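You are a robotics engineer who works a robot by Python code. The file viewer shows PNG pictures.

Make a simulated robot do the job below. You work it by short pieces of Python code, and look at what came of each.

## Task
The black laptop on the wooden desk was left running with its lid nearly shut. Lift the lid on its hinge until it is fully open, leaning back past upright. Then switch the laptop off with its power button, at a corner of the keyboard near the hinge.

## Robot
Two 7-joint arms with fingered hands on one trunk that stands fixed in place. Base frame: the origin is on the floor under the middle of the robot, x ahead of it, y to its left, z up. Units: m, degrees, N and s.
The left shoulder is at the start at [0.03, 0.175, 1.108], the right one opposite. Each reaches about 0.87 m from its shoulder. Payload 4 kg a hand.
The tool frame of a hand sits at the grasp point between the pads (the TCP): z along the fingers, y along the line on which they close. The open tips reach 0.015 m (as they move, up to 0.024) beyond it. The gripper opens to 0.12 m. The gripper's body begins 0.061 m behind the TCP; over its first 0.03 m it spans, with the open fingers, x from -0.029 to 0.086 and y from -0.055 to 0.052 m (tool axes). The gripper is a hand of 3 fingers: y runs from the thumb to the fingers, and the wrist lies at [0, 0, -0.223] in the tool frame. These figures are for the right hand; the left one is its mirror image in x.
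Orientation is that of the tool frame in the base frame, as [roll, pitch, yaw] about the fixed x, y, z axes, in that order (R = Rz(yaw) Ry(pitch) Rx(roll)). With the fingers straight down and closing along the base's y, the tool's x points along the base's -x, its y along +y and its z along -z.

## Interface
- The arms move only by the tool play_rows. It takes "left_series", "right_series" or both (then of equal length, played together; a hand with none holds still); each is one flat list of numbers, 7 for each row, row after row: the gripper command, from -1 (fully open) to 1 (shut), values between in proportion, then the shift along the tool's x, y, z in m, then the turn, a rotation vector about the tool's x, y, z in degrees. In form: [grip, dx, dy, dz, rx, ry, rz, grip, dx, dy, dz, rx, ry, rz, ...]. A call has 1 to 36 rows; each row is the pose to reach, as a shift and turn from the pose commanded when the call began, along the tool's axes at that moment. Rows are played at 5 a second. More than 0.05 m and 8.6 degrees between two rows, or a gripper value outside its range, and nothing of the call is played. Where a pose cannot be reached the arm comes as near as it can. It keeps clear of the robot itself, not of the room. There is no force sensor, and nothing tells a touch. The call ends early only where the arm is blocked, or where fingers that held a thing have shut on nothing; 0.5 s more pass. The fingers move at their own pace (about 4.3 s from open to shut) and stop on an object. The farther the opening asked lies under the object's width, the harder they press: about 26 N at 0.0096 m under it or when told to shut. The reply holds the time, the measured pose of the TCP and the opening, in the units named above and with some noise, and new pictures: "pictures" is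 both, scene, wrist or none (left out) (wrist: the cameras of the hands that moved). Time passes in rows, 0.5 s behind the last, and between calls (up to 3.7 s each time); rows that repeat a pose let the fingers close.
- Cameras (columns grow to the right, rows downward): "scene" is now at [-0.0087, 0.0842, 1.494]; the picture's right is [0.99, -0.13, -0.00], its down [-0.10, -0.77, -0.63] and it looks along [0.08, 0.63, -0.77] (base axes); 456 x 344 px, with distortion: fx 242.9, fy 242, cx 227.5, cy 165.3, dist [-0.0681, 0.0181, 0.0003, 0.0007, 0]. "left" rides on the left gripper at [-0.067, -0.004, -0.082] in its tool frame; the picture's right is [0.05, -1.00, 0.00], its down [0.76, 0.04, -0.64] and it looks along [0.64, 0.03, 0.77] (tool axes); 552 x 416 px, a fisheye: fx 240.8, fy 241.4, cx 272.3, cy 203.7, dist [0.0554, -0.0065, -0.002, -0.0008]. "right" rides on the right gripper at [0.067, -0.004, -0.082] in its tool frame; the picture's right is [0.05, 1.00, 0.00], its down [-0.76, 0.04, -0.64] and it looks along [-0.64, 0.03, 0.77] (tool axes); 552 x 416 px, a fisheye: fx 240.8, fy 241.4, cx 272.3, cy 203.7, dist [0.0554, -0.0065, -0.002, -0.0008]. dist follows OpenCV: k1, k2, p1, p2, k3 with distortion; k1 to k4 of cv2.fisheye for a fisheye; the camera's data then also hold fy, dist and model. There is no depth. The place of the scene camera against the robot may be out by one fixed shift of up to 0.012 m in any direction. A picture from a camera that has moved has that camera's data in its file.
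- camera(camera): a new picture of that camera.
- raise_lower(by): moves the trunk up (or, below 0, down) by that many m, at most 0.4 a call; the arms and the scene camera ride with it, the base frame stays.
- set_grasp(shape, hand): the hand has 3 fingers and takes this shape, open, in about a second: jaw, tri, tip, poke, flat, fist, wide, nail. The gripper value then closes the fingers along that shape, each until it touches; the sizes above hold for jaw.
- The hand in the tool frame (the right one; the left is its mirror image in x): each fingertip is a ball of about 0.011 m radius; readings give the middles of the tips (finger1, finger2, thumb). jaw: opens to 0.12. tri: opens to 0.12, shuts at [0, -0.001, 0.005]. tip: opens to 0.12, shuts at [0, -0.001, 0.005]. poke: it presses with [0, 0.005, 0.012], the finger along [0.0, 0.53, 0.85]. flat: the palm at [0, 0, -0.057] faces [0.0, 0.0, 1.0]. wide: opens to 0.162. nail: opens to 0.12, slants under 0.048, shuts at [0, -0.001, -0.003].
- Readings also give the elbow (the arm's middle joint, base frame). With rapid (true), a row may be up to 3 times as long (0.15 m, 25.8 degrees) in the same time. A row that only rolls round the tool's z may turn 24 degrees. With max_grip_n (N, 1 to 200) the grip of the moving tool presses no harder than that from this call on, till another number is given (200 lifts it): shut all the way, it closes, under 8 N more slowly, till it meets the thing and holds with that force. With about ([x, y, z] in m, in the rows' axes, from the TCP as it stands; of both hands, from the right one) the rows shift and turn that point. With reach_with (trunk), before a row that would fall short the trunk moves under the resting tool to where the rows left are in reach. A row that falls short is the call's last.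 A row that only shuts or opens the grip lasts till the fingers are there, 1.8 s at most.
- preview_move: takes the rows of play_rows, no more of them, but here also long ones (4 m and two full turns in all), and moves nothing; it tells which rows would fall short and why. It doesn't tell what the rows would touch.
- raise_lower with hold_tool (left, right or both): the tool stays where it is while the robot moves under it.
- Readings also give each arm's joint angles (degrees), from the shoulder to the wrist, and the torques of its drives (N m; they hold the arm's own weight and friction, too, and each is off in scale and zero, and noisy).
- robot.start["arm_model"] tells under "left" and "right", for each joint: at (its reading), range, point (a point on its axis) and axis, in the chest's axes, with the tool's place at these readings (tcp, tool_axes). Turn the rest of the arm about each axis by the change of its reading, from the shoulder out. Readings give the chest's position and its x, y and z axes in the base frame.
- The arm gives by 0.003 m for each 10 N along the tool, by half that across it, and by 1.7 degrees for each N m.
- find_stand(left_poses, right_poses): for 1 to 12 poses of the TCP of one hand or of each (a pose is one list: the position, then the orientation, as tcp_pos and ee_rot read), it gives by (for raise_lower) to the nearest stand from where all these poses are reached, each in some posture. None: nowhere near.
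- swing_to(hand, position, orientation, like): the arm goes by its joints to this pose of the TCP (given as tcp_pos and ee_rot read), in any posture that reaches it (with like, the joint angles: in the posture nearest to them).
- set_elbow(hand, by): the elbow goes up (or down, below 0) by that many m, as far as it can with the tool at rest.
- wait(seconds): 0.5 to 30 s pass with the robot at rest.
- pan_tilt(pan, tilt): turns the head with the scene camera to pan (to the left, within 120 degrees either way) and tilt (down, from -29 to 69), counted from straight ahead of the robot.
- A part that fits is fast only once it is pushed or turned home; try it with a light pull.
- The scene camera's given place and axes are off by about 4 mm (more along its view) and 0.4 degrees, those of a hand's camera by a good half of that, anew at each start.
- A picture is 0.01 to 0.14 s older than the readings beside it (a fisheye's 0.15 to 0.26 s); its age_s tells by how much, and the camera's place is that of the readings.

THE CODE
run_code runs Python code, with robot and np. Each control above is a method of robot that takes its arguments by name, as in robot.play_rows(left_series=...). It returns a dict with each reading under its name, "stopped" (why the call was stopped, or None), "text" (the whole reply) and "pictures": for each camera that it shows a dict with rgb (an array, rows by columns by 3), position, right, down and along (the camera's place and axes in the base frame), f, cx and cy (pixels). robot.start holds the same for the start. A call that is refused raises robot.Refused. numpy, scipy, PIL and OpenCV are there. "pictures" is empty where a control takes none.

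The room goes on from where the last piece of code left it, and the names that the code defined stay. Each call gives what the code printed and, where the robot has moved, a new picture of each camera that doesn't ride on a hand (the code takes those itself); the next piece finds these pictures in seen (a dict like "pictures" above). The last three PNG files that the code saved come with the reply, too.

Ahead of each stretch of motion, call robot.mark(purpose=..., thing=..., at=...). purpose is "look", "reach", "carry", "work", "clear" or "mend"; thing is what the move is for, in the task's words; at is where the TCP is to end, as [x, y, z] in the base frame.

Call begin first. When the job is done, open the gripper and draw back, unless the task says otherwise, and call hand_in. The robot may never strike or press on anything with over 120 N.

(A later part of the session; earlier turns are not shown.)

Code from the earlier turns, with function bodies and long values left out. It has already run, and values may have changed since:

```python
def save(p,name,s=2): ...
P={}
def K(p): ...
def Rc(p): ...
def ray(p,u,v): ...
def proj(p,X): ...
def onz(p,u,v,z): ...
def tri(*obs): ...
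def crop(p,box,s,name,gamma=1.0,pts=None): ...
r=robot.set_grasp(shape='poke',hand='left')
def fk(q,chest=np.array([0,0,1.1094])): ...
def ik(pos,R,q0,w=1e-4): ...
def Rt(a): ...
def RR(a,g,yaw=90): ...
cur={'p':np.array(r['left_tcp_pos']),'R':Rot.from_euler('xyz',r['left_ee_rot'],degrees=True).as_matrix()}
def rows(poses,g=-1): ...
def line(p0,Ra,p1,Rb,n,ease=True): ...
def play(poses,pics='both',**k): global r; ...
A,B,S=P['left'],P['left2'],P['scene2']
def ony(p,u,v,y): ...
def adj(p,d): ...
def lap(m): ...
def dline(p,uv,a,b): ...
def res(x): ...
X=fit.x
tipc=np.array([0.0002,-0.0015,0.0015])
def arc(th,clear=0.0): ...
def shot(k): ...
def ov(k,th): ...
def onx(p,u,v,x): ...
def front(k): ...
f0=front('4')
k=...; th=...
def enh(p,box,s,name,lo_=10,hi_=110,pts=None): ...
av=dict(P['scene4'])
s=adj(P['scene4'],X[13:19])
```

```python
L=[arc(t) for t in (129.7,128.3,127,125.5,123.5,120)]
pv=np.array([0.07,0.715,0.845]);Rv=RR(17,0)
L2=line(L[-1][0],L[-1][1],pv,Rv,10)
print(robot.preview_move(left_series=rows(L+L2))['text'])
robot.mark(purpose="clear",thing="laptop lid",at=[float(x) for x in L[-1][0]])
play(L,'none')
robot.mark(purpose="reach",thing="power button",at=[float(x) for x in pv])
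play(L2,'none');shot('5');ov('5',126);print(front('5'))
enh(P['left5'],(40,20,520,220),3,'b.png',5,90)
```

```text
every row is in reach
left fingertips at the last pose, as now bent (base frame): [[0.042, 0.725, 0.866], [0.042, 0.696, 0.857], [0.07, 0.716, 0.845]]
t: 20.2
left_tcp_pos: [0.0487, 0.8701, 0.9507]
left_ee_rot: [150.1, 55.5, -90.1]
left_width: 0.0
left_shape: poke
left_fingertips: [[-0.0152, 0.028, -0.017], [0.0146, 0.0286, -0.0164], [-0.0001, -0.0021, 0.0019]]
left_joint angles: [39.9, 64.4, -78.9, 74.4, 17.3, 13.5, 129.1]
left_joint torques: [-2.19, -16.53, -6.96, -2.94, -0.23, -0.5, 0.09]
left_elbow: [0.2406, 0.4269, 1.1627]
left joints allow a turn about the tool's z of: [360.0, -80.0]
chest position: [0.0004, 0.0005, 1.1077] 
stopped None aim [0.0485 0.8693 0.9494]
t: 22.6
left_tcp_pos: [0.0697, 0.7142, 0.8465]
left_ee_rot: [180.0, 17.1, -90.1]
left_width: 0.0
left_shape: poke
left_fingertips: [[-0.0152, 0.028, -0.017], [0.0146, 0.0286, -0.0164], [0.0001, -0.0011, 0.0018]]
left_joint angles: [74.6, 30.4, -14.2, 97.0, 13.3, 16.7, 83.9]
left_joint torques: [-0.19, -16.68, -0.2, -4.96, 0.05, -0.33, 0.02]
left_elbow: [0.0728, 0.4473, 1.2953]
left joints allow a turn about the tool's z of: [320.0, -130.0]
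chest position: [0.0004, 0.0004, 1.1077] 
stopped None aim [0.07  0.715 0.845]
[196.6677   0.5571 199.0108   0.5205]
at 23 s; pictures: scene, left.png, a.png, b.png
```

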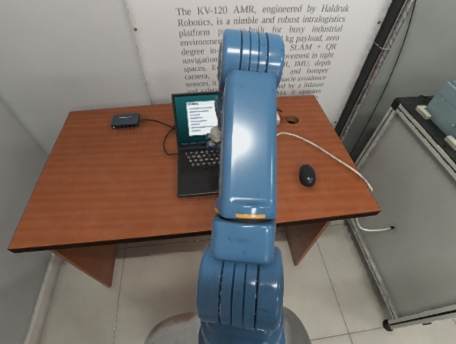

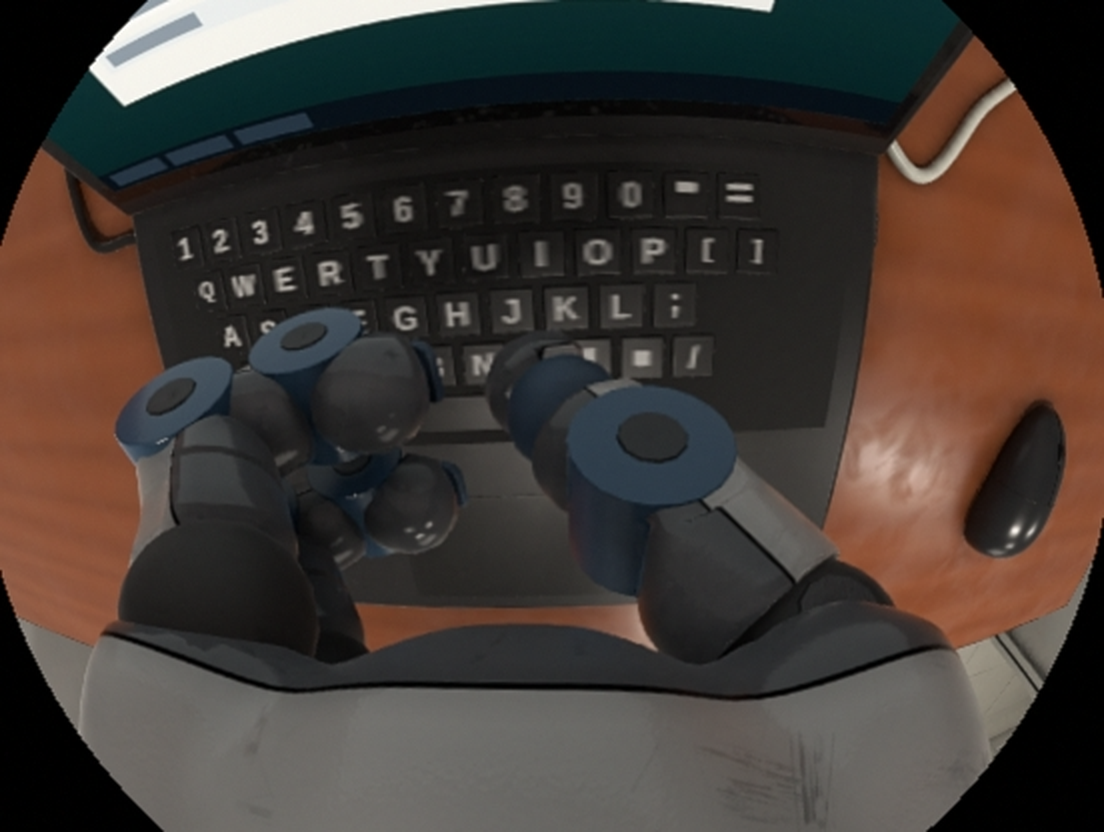

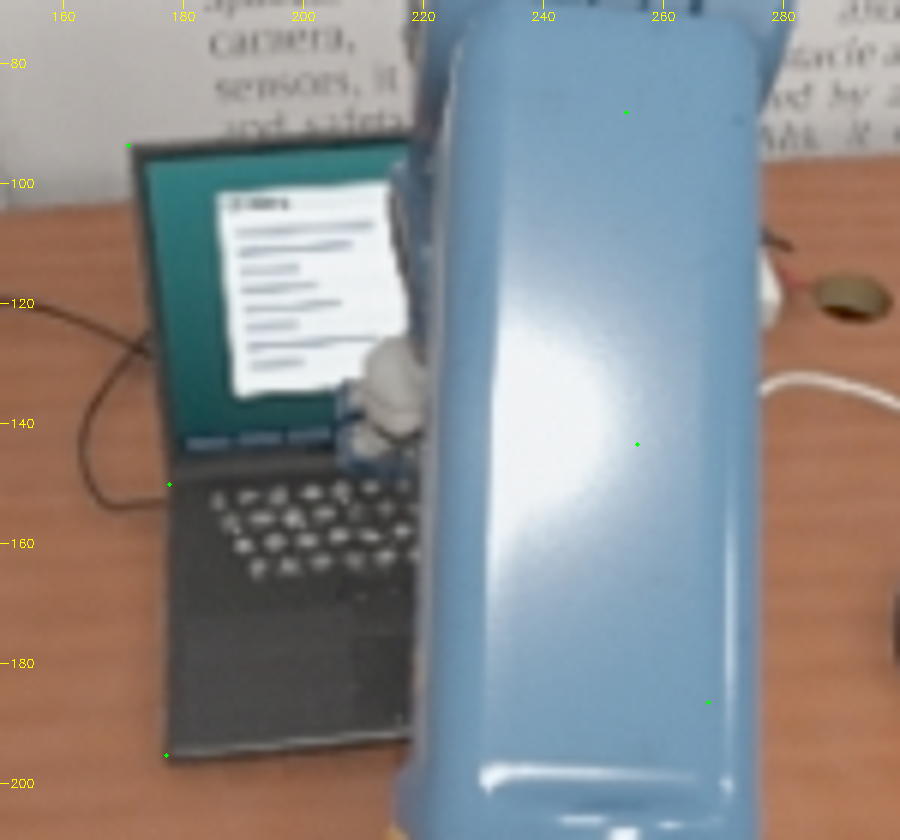

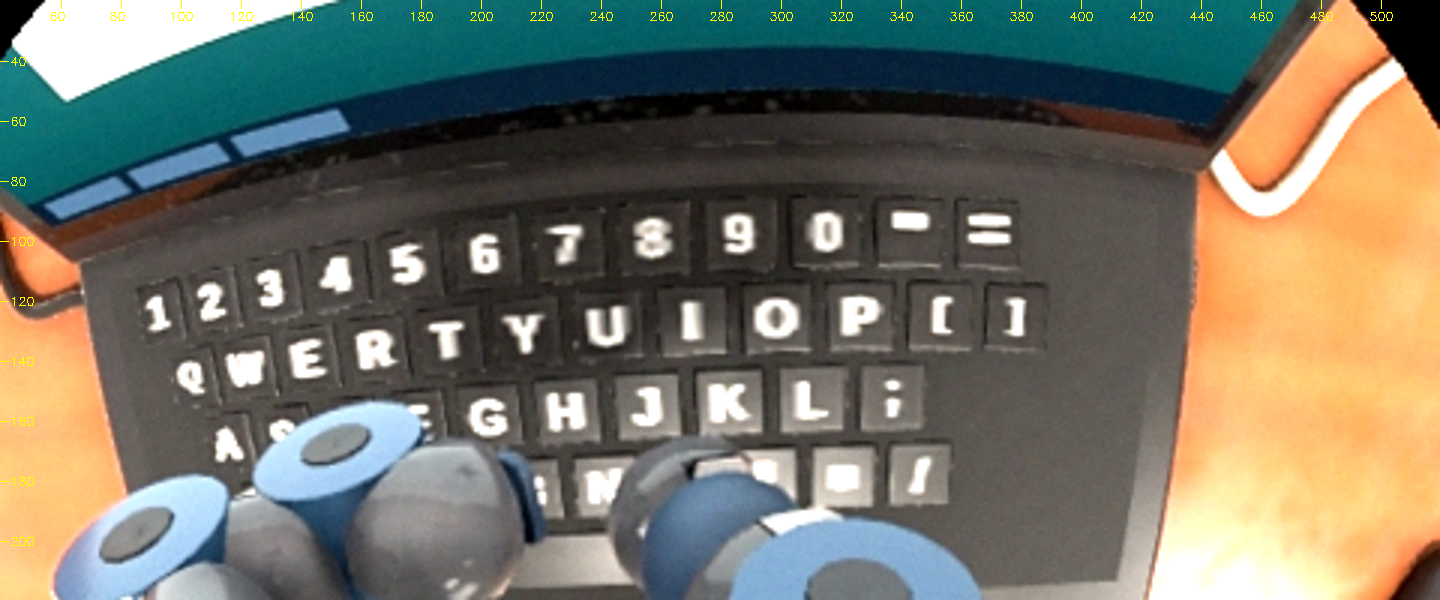

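```python
def avg(c,n=10):
    ps=[robot.camera(camera=c)['pictures'][c] for i in range(n)];q=dict(ps[0])
    for k in ['rgb','position','right','down','along']: q[k]=np.mean([p[k] for p in ps],0)
    return q
V=avg('left');P['V']=V
enh(V,(350,55,460,150),10,'a.png',8,60)
enh(V,(40,80,130,170),10,'b.png',8,60)
enh(P['left'],(120,25,265,70),9,'c.png',10,140)
v=adj(V,X[7:13])
print([onz(v,*uv,0.757) for uv in [(438,105),(438,121),(438,77)]])
a=adj(A,X[7:13]);print([onz(a,*uv,0.757) for uv in [(146,51.5),(152,50.5),(224,38)]])
```

```text
[array([0.2153, 0.7578, 0.757 ]), array([0.2163, 0.744 , 0.757 ]), array([0.2144, 0.7819, 0.757 ])]
[array([0.2131, 0.7521, 0.757 ]), array([0.2123, 0.7404, 0.757 ]), array([0.211 , 0.6126, 0.757 ])]
at 23 s; pictures: a.png, b.png, c.png
```

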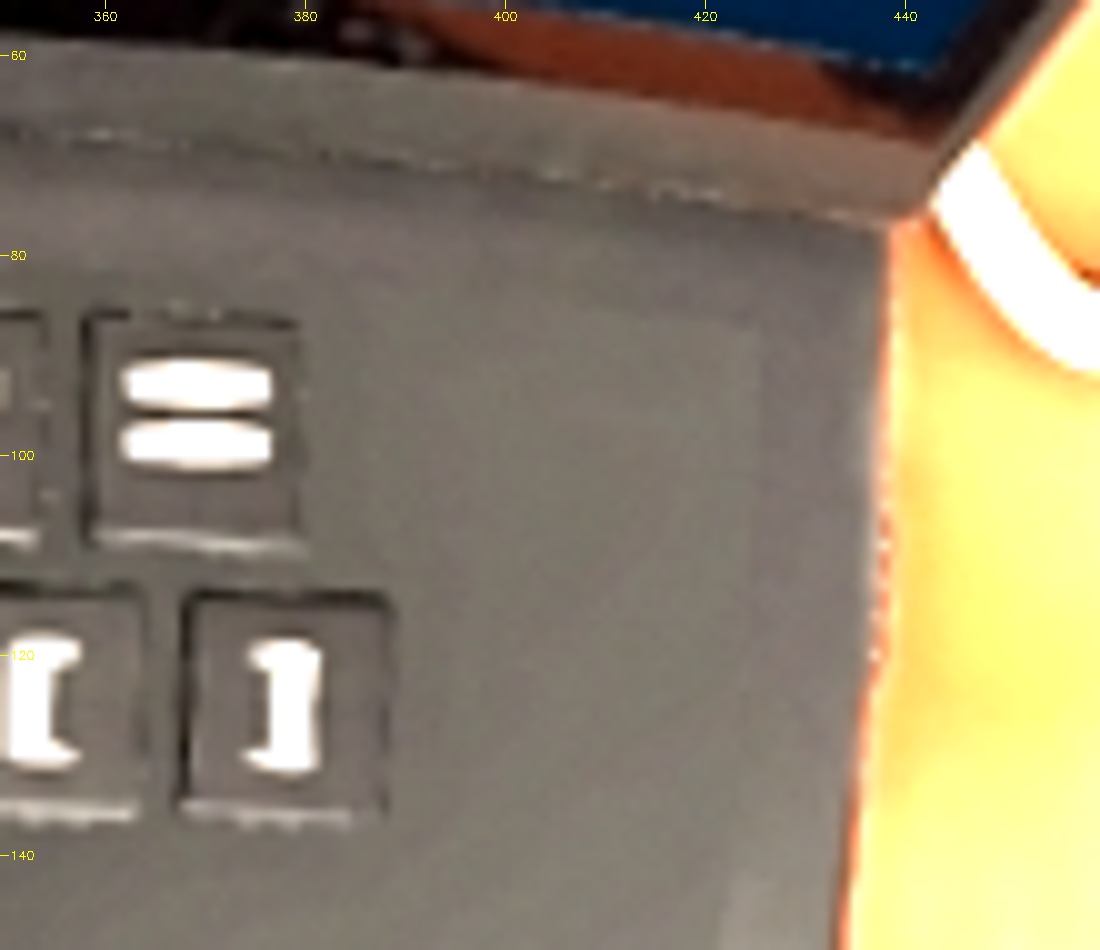

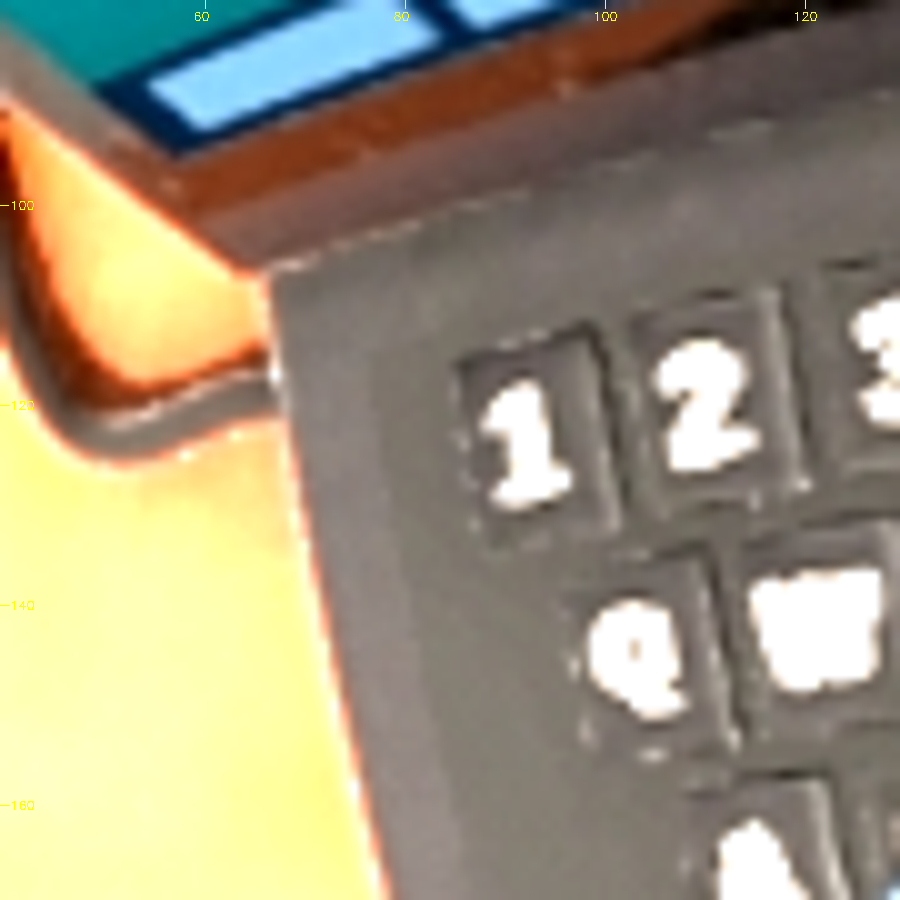

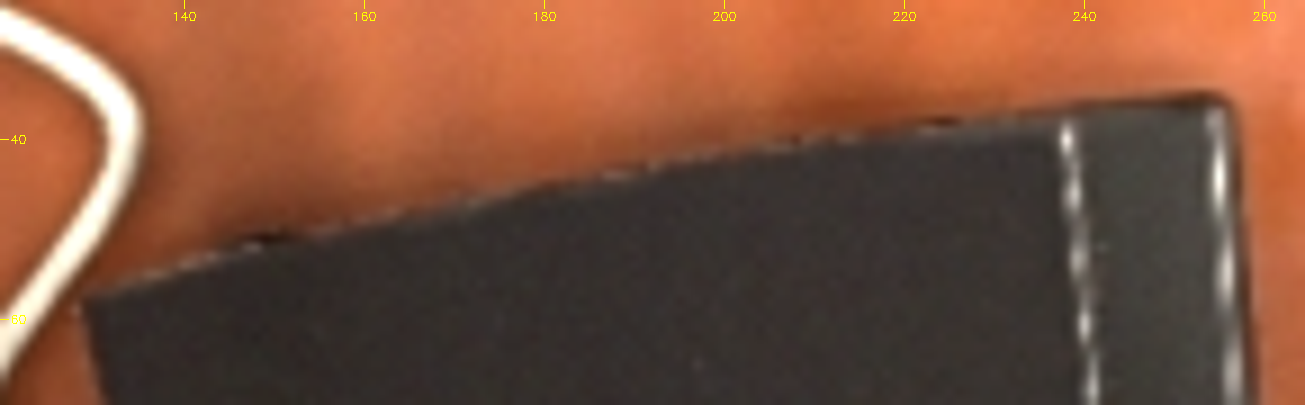

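```python
pp=np.array([0.256,0.738,0.787]);Rp=RR(10,35)
L=line(cur['p'],cur['R'],pp,Rp,10)
L=[(p_+np.array([0,0,0.018])*4*t*(1-t),R_) for (p_,R_),t in zip(L,np.arange(1,11)/10)]
pr=robot.preview_move(left_series=rows(L+[([0.222,0.749,0.757],Rp)]))['text'];print(pr)
if pr.startswith('every'):
    robot.mark(purpose="reach",thing="power button",at=[float(x) for x in pp])
    play(L,'none');shot('6');W=avg('left');enh(W,(160,70,340,200),6,'a.png',5,120)
```

```text
left hand would fall short: row 10, 11 (row 10: the arm is stretched; short by 0.009 m and 1.0 degrees; the last pose is in reach with the trunk moved by -0.05 m; with reach_with the robot looks for a place from which the rows are in reach)
left fingertips at the last pose, as now bent (base frame): [[0.209, 0.759, 0.79], [0.209, 0.73, 0.784], [0.222, 0.75, 0.755]]
at 23 s; pictures: scene
```

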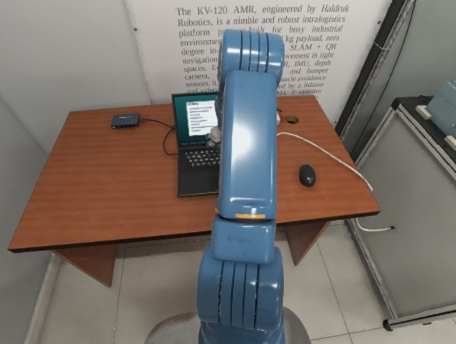

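```python
pp=np.array([0.252,0.738,0.787]);Rp=RR(22,32)
L=line(cur['p'],cur['R'],pp,Rp,10)
L=[(p_+np.array([0,0,0.018])*4*t*(1-t),R_) for (p_,R_),t in zip(L,np.arange(1,11)/10)]
pr=robot.preview_move(left_series=rows(L+[([0.232,0.751,0.757],Rp),([0.22,0.751,0.757],Rp)]))['text'];print(pr)
if pr.startswith('every'):
    robot.mark(purpose="reach",thing="power button",at=[float(x) for x in pp])
    play(L,'none');shot('6');W=avg('left');enh(W,(160,90,340,220),6,'a.png',5,120)
```

```text
every row is in reach
left fingertips at the last pose, as now bent (base frame): [[0.206, 0.755, 0.79], [0.206, 0.727, 0.779], [0.22, 0.752, 0.755]]
t: 25.1
left_tcp_pos: [0.252, 0.739, 0.7867]
left_ee_rot: [147.7, 21.9, -90.0]
left_width: 0.0
left_shape: poke
left_fingertips: [[-0.0152, 0.028, -0.017], [0.0146, 0.0286, -0.0164], [0.0001, -0.0011, 0.0018]]
left_joint angles: [38.7, 73.4, -54.1, 46.1, 1.3, 57.8, 138.1]
left_joint torques: [-4.75, -19.53, -3.46, -3.9, -0.61, 0.07, 0.01]
left_elbow: [0.2656, 0.4139, 1.1011]
left joints allow a turn about the tool's z of: [330.0, -40.0]
chest position: [0.0004, 0.0003, 1.1075] 
stopped None aim [0.252 0.738 0.787]
at 25 s; pictures: scene, left.png, a.png
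```

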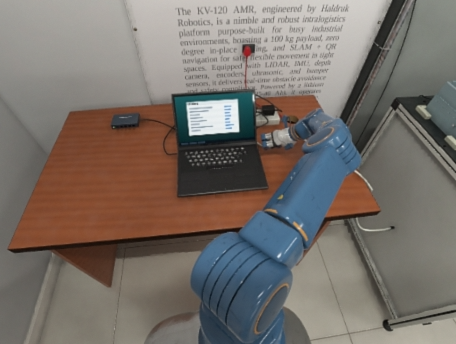

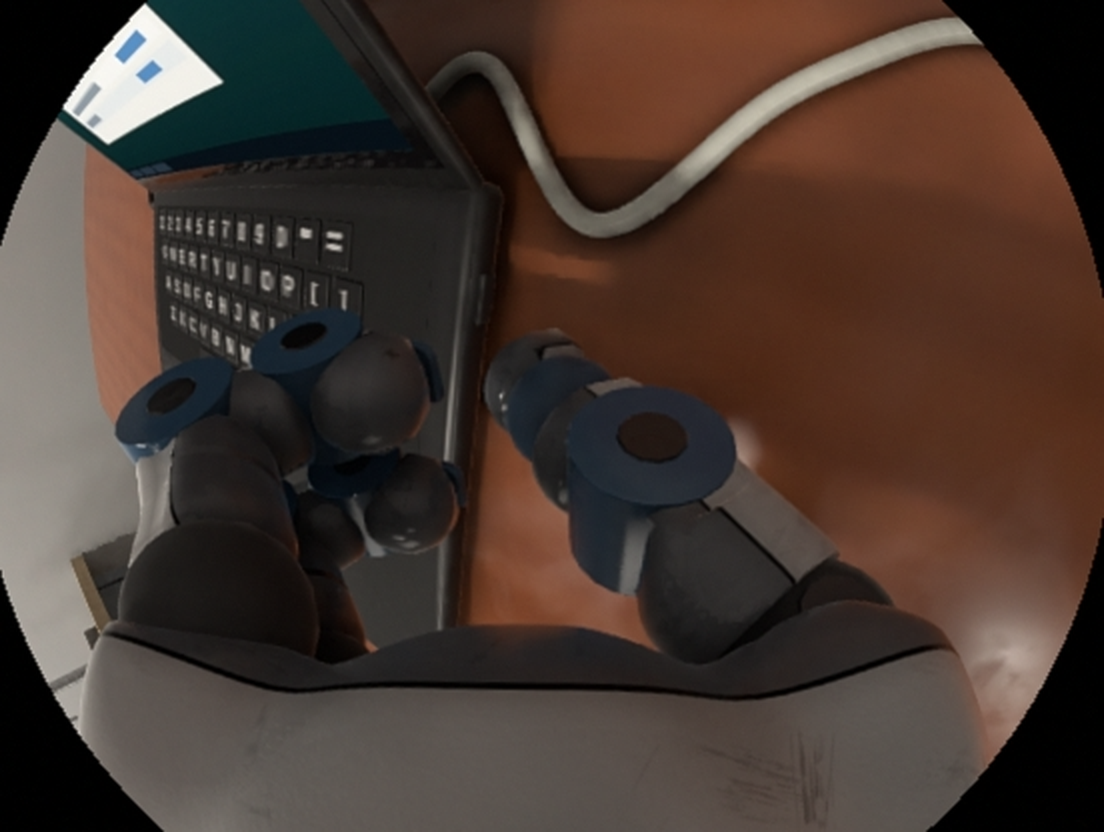

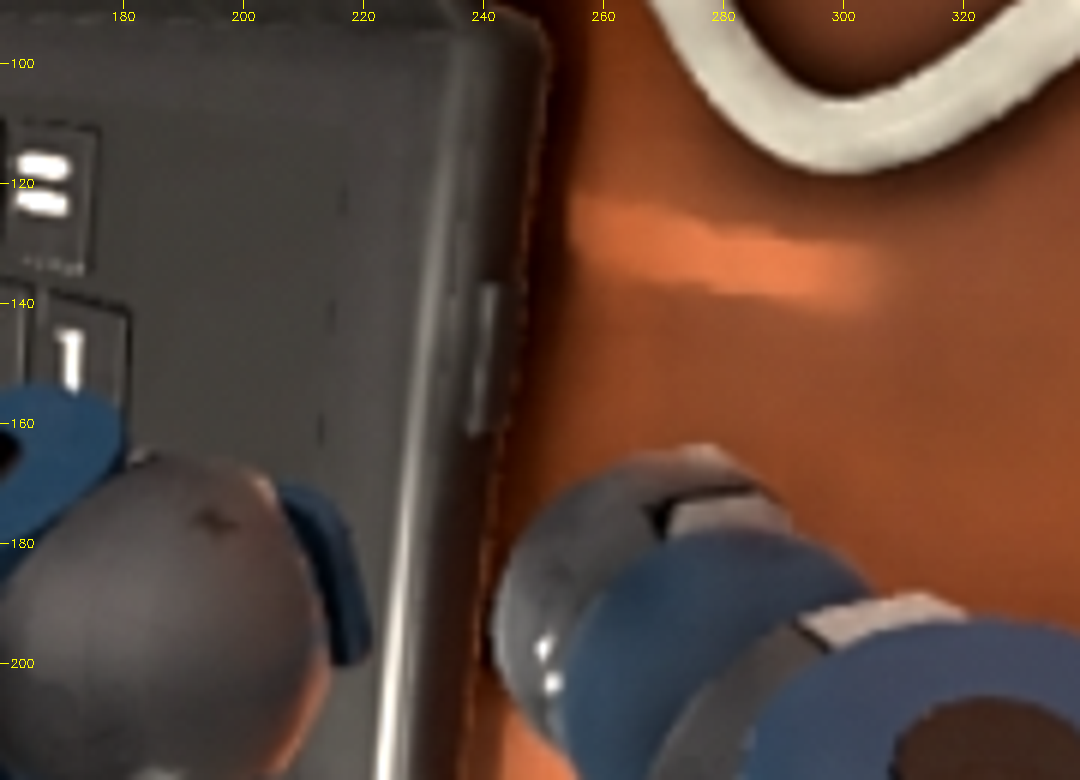

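```python
enh(W,(215,120,275,180),15,'a.png',3,70)
enh(V,(415,55,500,135),11,'b.png',3,200)
for nm,dd in [('raw',np.zeros(6)),('adj',X[7:13])]:
    w,v,b3=adj(W,dd),adj(V,dd),adj(P['left3'],dd)
    print(nm,w['position'])
    print(' btn rear',tri((w,242,137),(v,439,105)),'front',tri((w,239.5,161.5),(v,437.7,122)))
    print(' =',tri((w,166.6,120),(v,369,96)),tri((w,166.6,120),(v,369,96),(b3,416.3,232.8)))
    print(' = corner',tri((w,175.8,110.8),(v,379,86.8)),'] corner',tri((w,181,141.5),(v,388.5,114.8)))
    print(' cable',tri((w,299.5,112),(v,461,87.5)))
    print(' onx',[onx(w,*uv,0.2115) for uv in [(235,149),(238,149),(246,149)]],[onx(w,*uv,0.2135) for uv in [(242,137),(239.5,161.5),(241.5,149),(244,149)]])
```

```text
raw [0.2985 0.7767 0.8742]
 btn rear (array([0.2103, 0.76  , 0.7598]), [0.0003, 0.0003]) front (array([0.2103, 0.7452, 0.7595]), [0.0, 0.0])
 = (array([0.1424, 0.7629, 0.7663]), [0.0007, 0.0007]) (array([0.1424, 0.7625, 0.7658]), [0.0011, 0.0004, 0.0008])
 = corner (array([0.1511, 0.7702, 0.7648]), [0.0007, 0.0007]) ] corner (array([0.1595, 0.7492, 0.7647]), [0.0005, 0.0005])
 cable (array([0.241 , 0.779 , 0.7522]), [0.0006, 0.0006])
 onx [array([0.2115, 0.7537, 0.7666]), array([0.2115, 0.7535, 0.7638]), array([0.2115, 0.753 , 0.756 ])] [array([0.2135, 0.7609, 0.764 ]), array([0.2135, 0.7464, 0.7636]), array([0.2135, 0.7538, 0.7631]), array([0.2135, 0.7537, 0.7607])]
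adj [0.3002 0.7762 0.8733]
 btn rear (array([0.214 , 0.7589, 0.7599]), [0.001, 0.001]) front (array([0.2139, 0.7442, 0.7596]), [0.0009, 0.0009])
 = (array([0.1462, 0.762 , 0.7651]), [0.0013, 0.0013]) (array([0.146 , 0.7617, 0.7646]), [0.0017, 0.001, 0.0008])
 = corner (array([0.1549, 0.7694, 0.7637]), [0.0012, 0.0012]) ] corner (array([0.1632, 0.7483, 0.7638]), [0.0013, 0.0013])
 cable (array([0.2446, 0.7777, 0.753 ]), [0.0012, 0.0012])
 onx [array([0.2115, 0.7525, 0.7621]), array([0.2115, 0.7523, 0.7592]), array([0.2115, 0.7518, 0.7511])] [array([0.2135, 0.7599, 0.7593]), array([0.2135, 0.745 , 0.759 ]), array([0.2135, 0.7526, 0.7584]), array([0.2135, 0.7525, 0.7559])]
at 25 s; pictures: a.png, b.png
```

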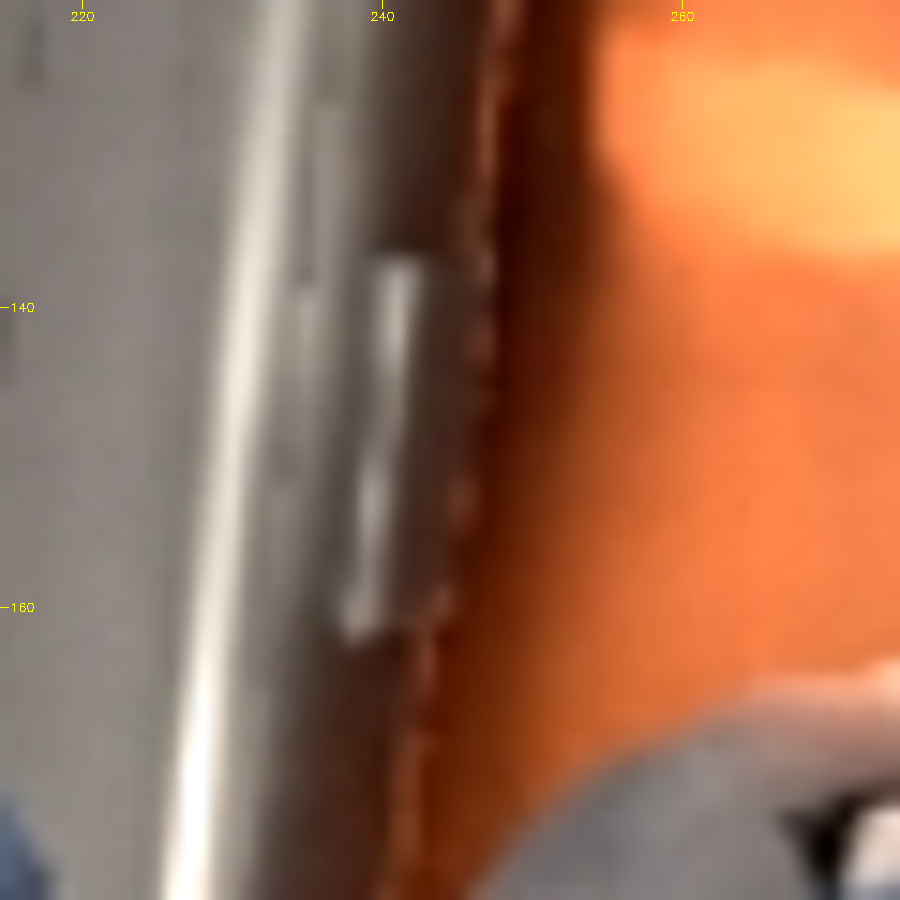

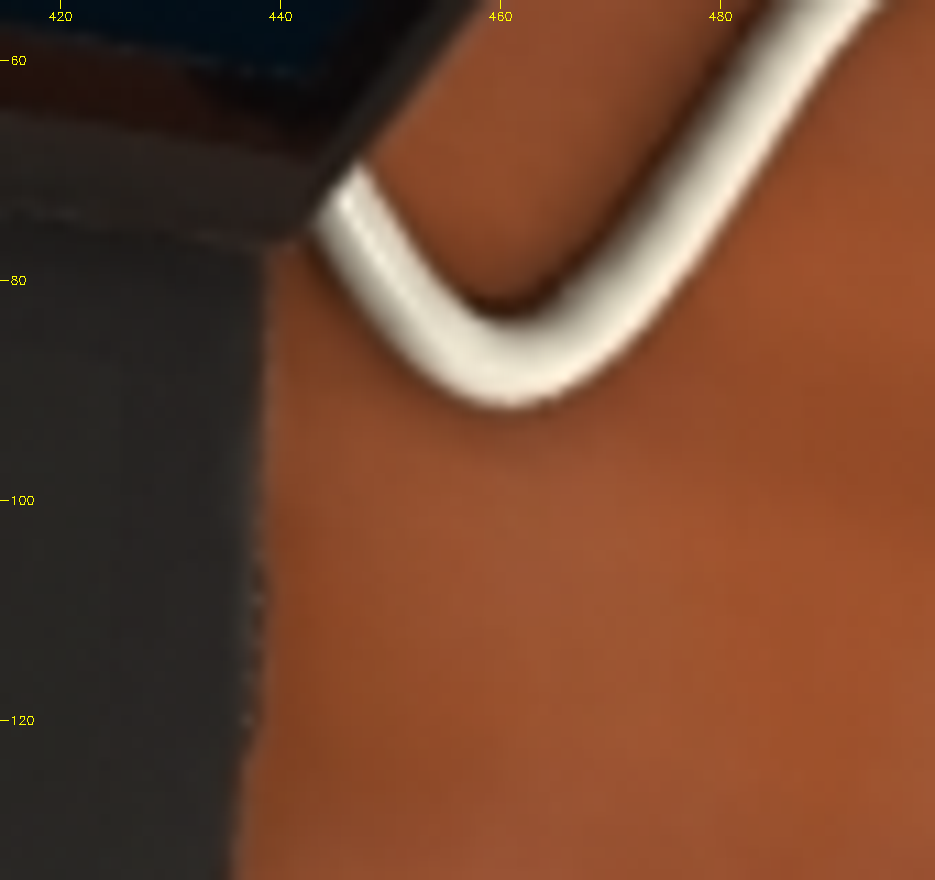

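```python
tipc=np.array([0.0001,-0.0013,0.0017])
def tp(x,y=0.752,z=0.7635): return (np.array([x,y,z])-Rp@tipc,Rp)
L=[tp(0.248,0.742,0.779),tp(0.242,0.747,0.771),tp(0.236,0.751,0.7655),tp(0.232)]
robot.mark(purpose="reach",thing="power button",at=[float(x) for x in L[-1][0]])
play(L,'none');shot('7');W2=avg('left');enh(W2,(170,120,320,250),7,'a.png',3,100)
```

```text
t: 26.3
left_tcp_pos: [0.2325, 0.7523, 0.7663]
left_ee_rot: [147.8, 21.9, -90.0]
left_width: 0.0
left_shape: poke
left_fingertips: [[-0.0152, 0.028, -0.017], [0.0146, 0.0286, -0.0164], [0.0001, -0.0011, 0.0018]]
left_joint angles: [42.5, 75.7, -53.5, 43.1, 1.7, 56.4, 137.4]
left_joint torques: [-4.61, -19.63, -3.44, -3.84, -0.6, 0.03, 0.08]
left_elbow: [0.2528, 0.4248, 1.083]
left joints allow a turn about the tool's z of: [330.0, -40.0]
chest position: [0.0005, 0.0004, 1.1075] 
stopped None aim [0.2318 0.7513 0.7655]
at 26 s; pictures: scene, left.png, a.png
```

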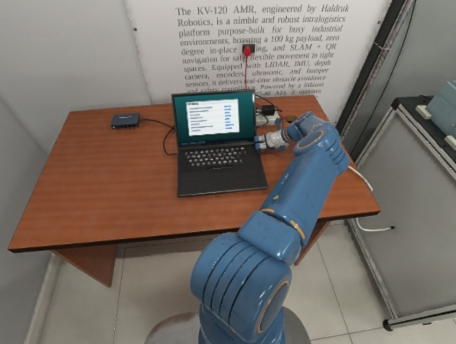

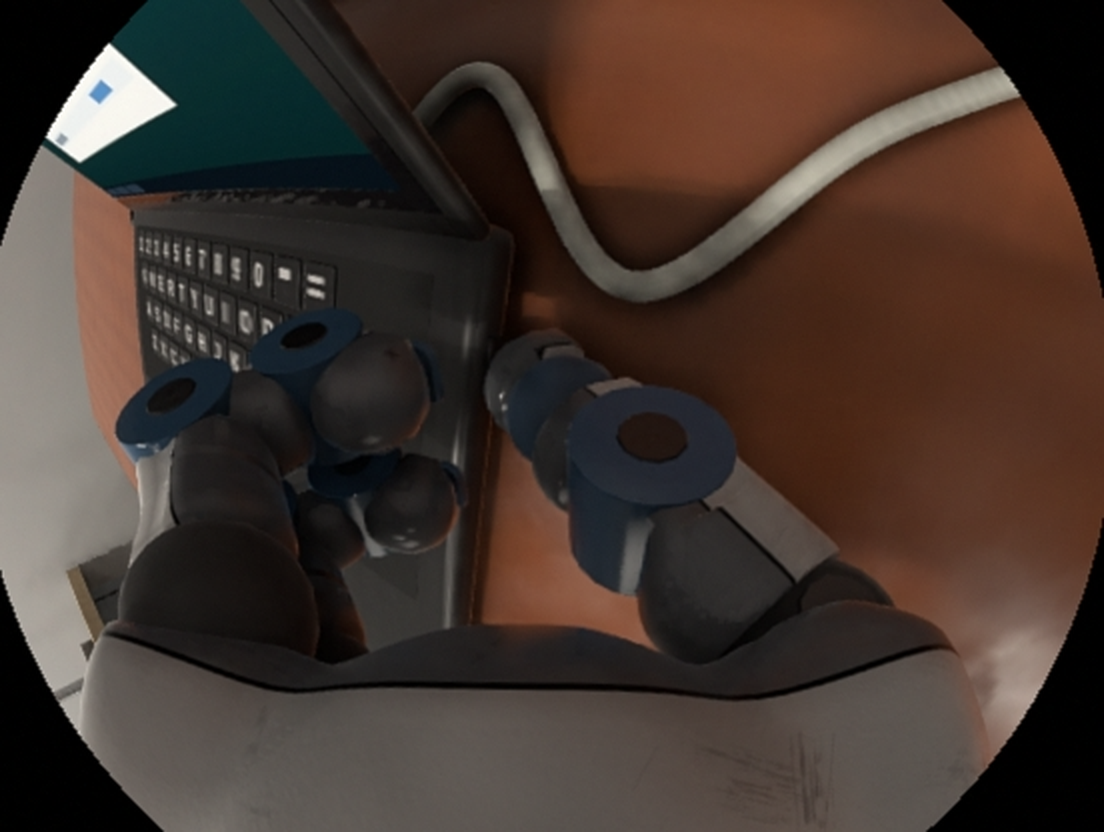

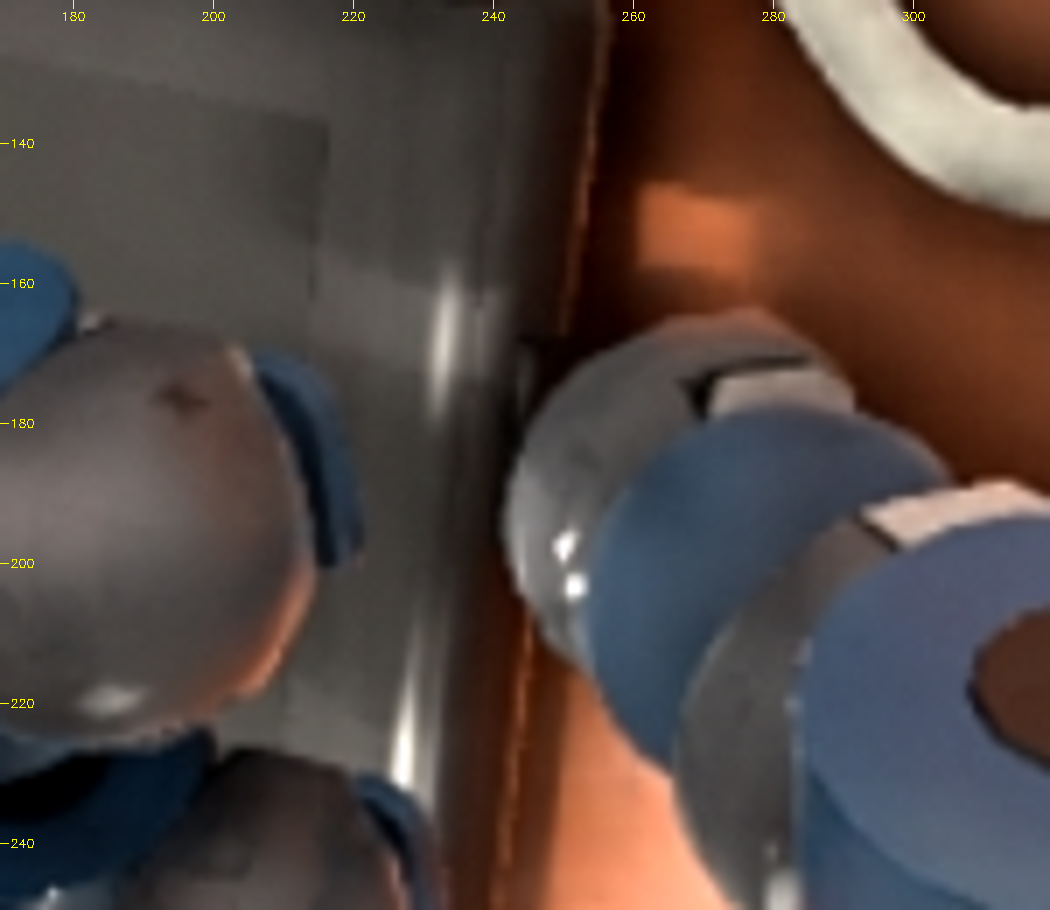

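```python
def lit():
    a=robot.camera(camera='scene')['pictures']['scene']['rgb'];return a[104:132,192:232].mean()
print(lit())
L=[tp(0.228,0.7505,0.7625),tp(0.225,0.7503,0.762),tp(0.2228,0.7503,0.762),tp(0.221,0.7503,0.762)]
robot.mark(purpose="work",thing="power button",at=[float(x) for x in L[-1][0]])
play(L,'none');print(lit());shot('8');enh(P['left8'],(140,100,320,250),6,'a.png',3,100)
for k in '78':
    w=adj(P['left'+k],X[7:13]);print(proj(w,[[0.146,0.7617,0.7646]]))
```

```text
220.57619047619048
t: 27.3
left_tcp_pos: [0.2221, 0.7508, 0.7652]
left_ee_rot: [147.8, 21.9, -90.1]
left_width: 0.0
left_shape: poke
left_fingertips: [[-0.0152, 0.028, -0.017], [0.0146, 0.0286, -0.0164], [0.0001, -0.0011, 0.0018]]
left_joint angles: [41.8, 74.6, -53.6, 47.0, 1.6, 53.7, 136.9]
left_joint torques: [-3.53, -19.42, -3.9, -3.29, -0.74, 0.22, 0.01]
left_elbow: [0.2534, 0.4214, 1.0894]
left joints allow a turn about the tool's z of: [330.0, -40.0]
chest position: [0.0006, 0.0004, 1.1075] 
stopped None aim [0.2208 0.7496 0.764 ]
26.62142857142857
[[157.0053 144.8437]]
[[163.832  143.3975]]
at 27 s; pictures: scene, left.png, a.png
```

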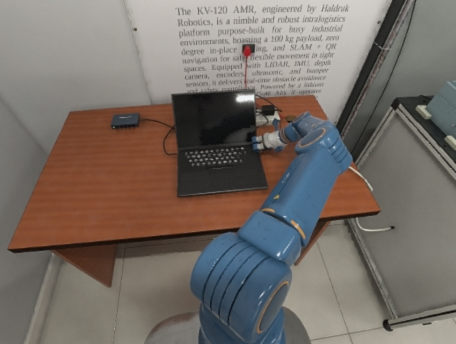

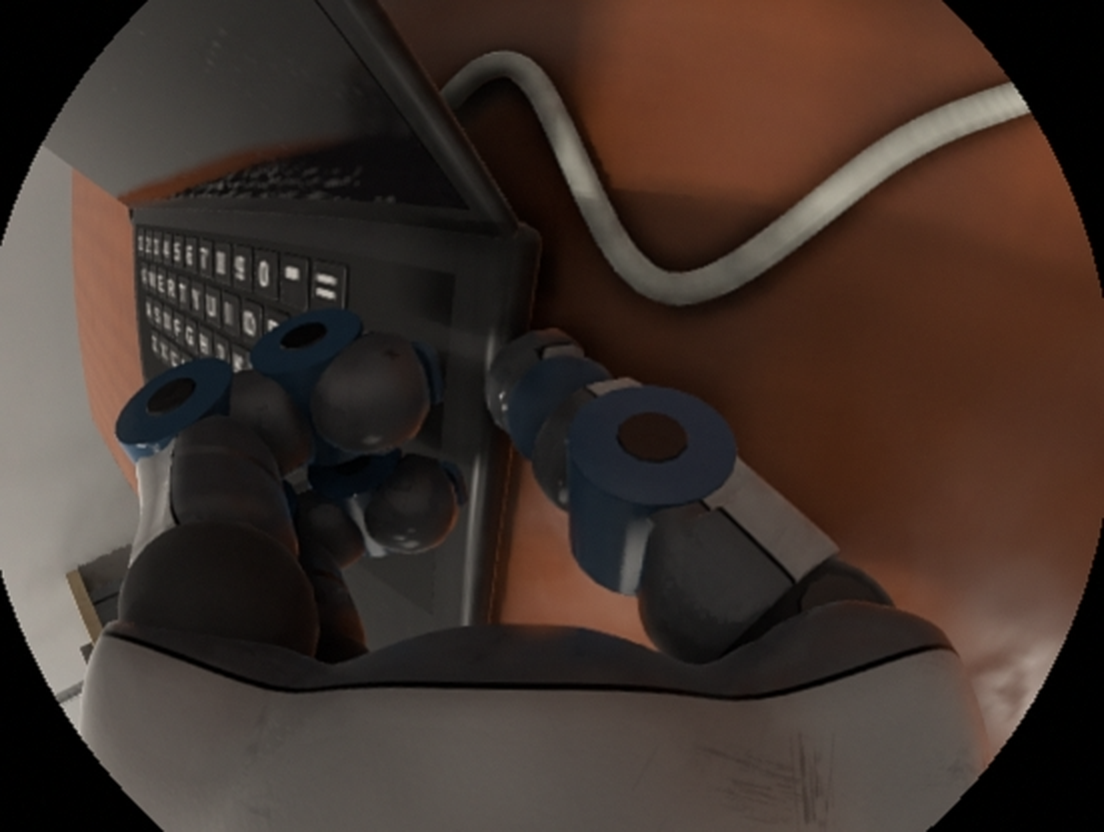

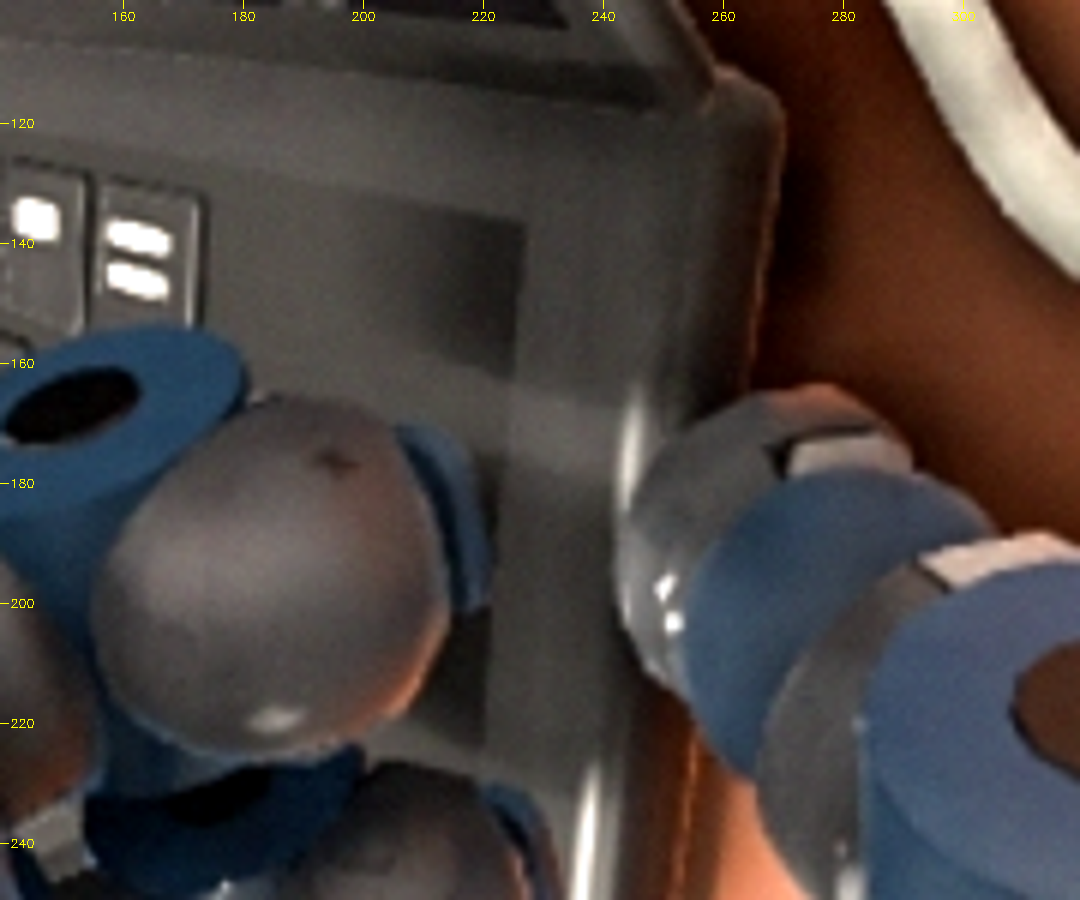

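```python
L=[tp(0.227,0.750,0.7635),tp(0.236,0.747,0.770),tp(0.245,0.739,0.786)]
L+=line(L[-1][0],Rp,np.array([0.275,0.60,0.94]),Rp,7)
pr=robot.preview_move(left_series=rows(L))['text'];print(pr)
if pr.startswith('every'):
    robot.mark(purpose="clear",thing="power button",at=[float(x) for x in L[-1][0]])
    play(L,'none');r=robot.set_grasp(shape='jaw',hand='left');print(r['left_width'],r['t'])
    shot('9');ov('9',127);print(lit(),front('9'),f0)
```

```text
every row is in reach
left fingertips at the last pose, as now bent (base frame): [[0.261, 0.604, 0.973], [0.261, 0.576, 0.962], [0.275, 0.602, 0.938]]
t: 29.7
left_tcp_pos: [0.275, 0.6012, 0.9402]
left_ee_rot: [148.0, 21.9, -90.2]
left_width: 0.0
left_shape: poke
left_fingertips: [[-0.0152, 0.028, -0.017], [0.0146, 0.0286, -0.0164], [0.0001, -0.0011, 0.0018]]
left_joint angles: [2.6, 51.3, -66.7, 88.6, -5.2, 53.6, 142.2]
left_joint torques: [-4.68, -12.88, -4.16, -3.93, -0.52, 0.28, 0.04]
left_elbow: [0.2977, 0.2858, 1.276]
left joints allow a turn about the tool's z of: [350.0, -70.0]
chest position: [0.0006, 0.0005, 1.1075] 
stopped None aim [0.275 0.6   0.94 ]
0.118 30.6
24.920833333333334 [196.6159   0.5572 190.7873   0.5544] [196.5596   0.5576 190.7697   0.5546]
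at 31 s; pictures: scene, left.png, a.png
```

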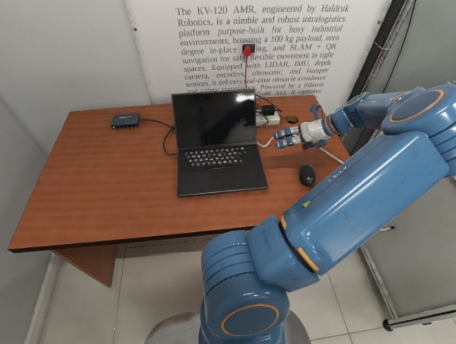

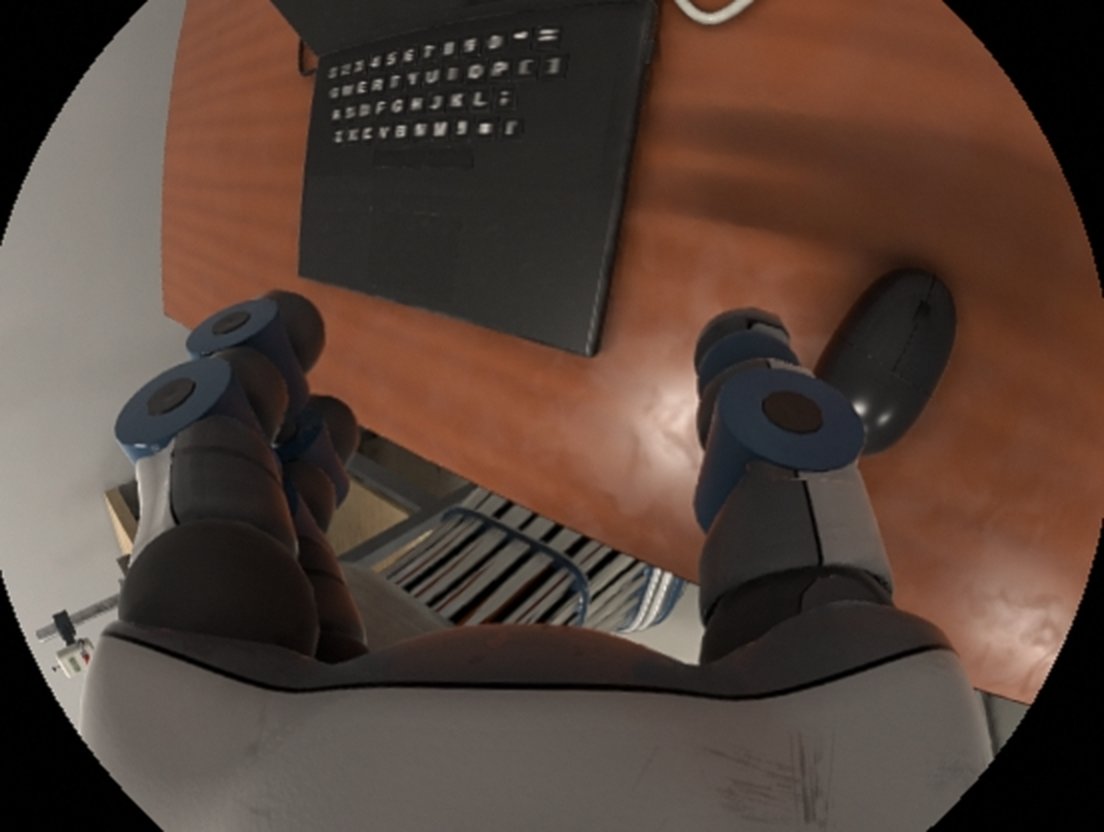

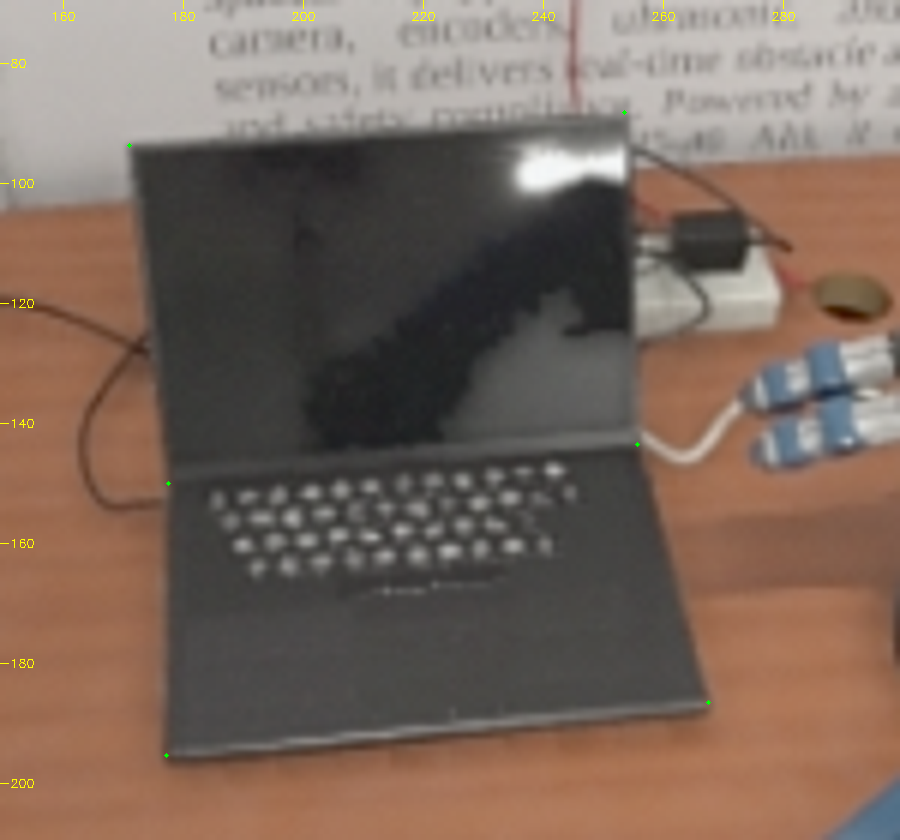

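Request:
hand_in()

```text
Handed in.
```

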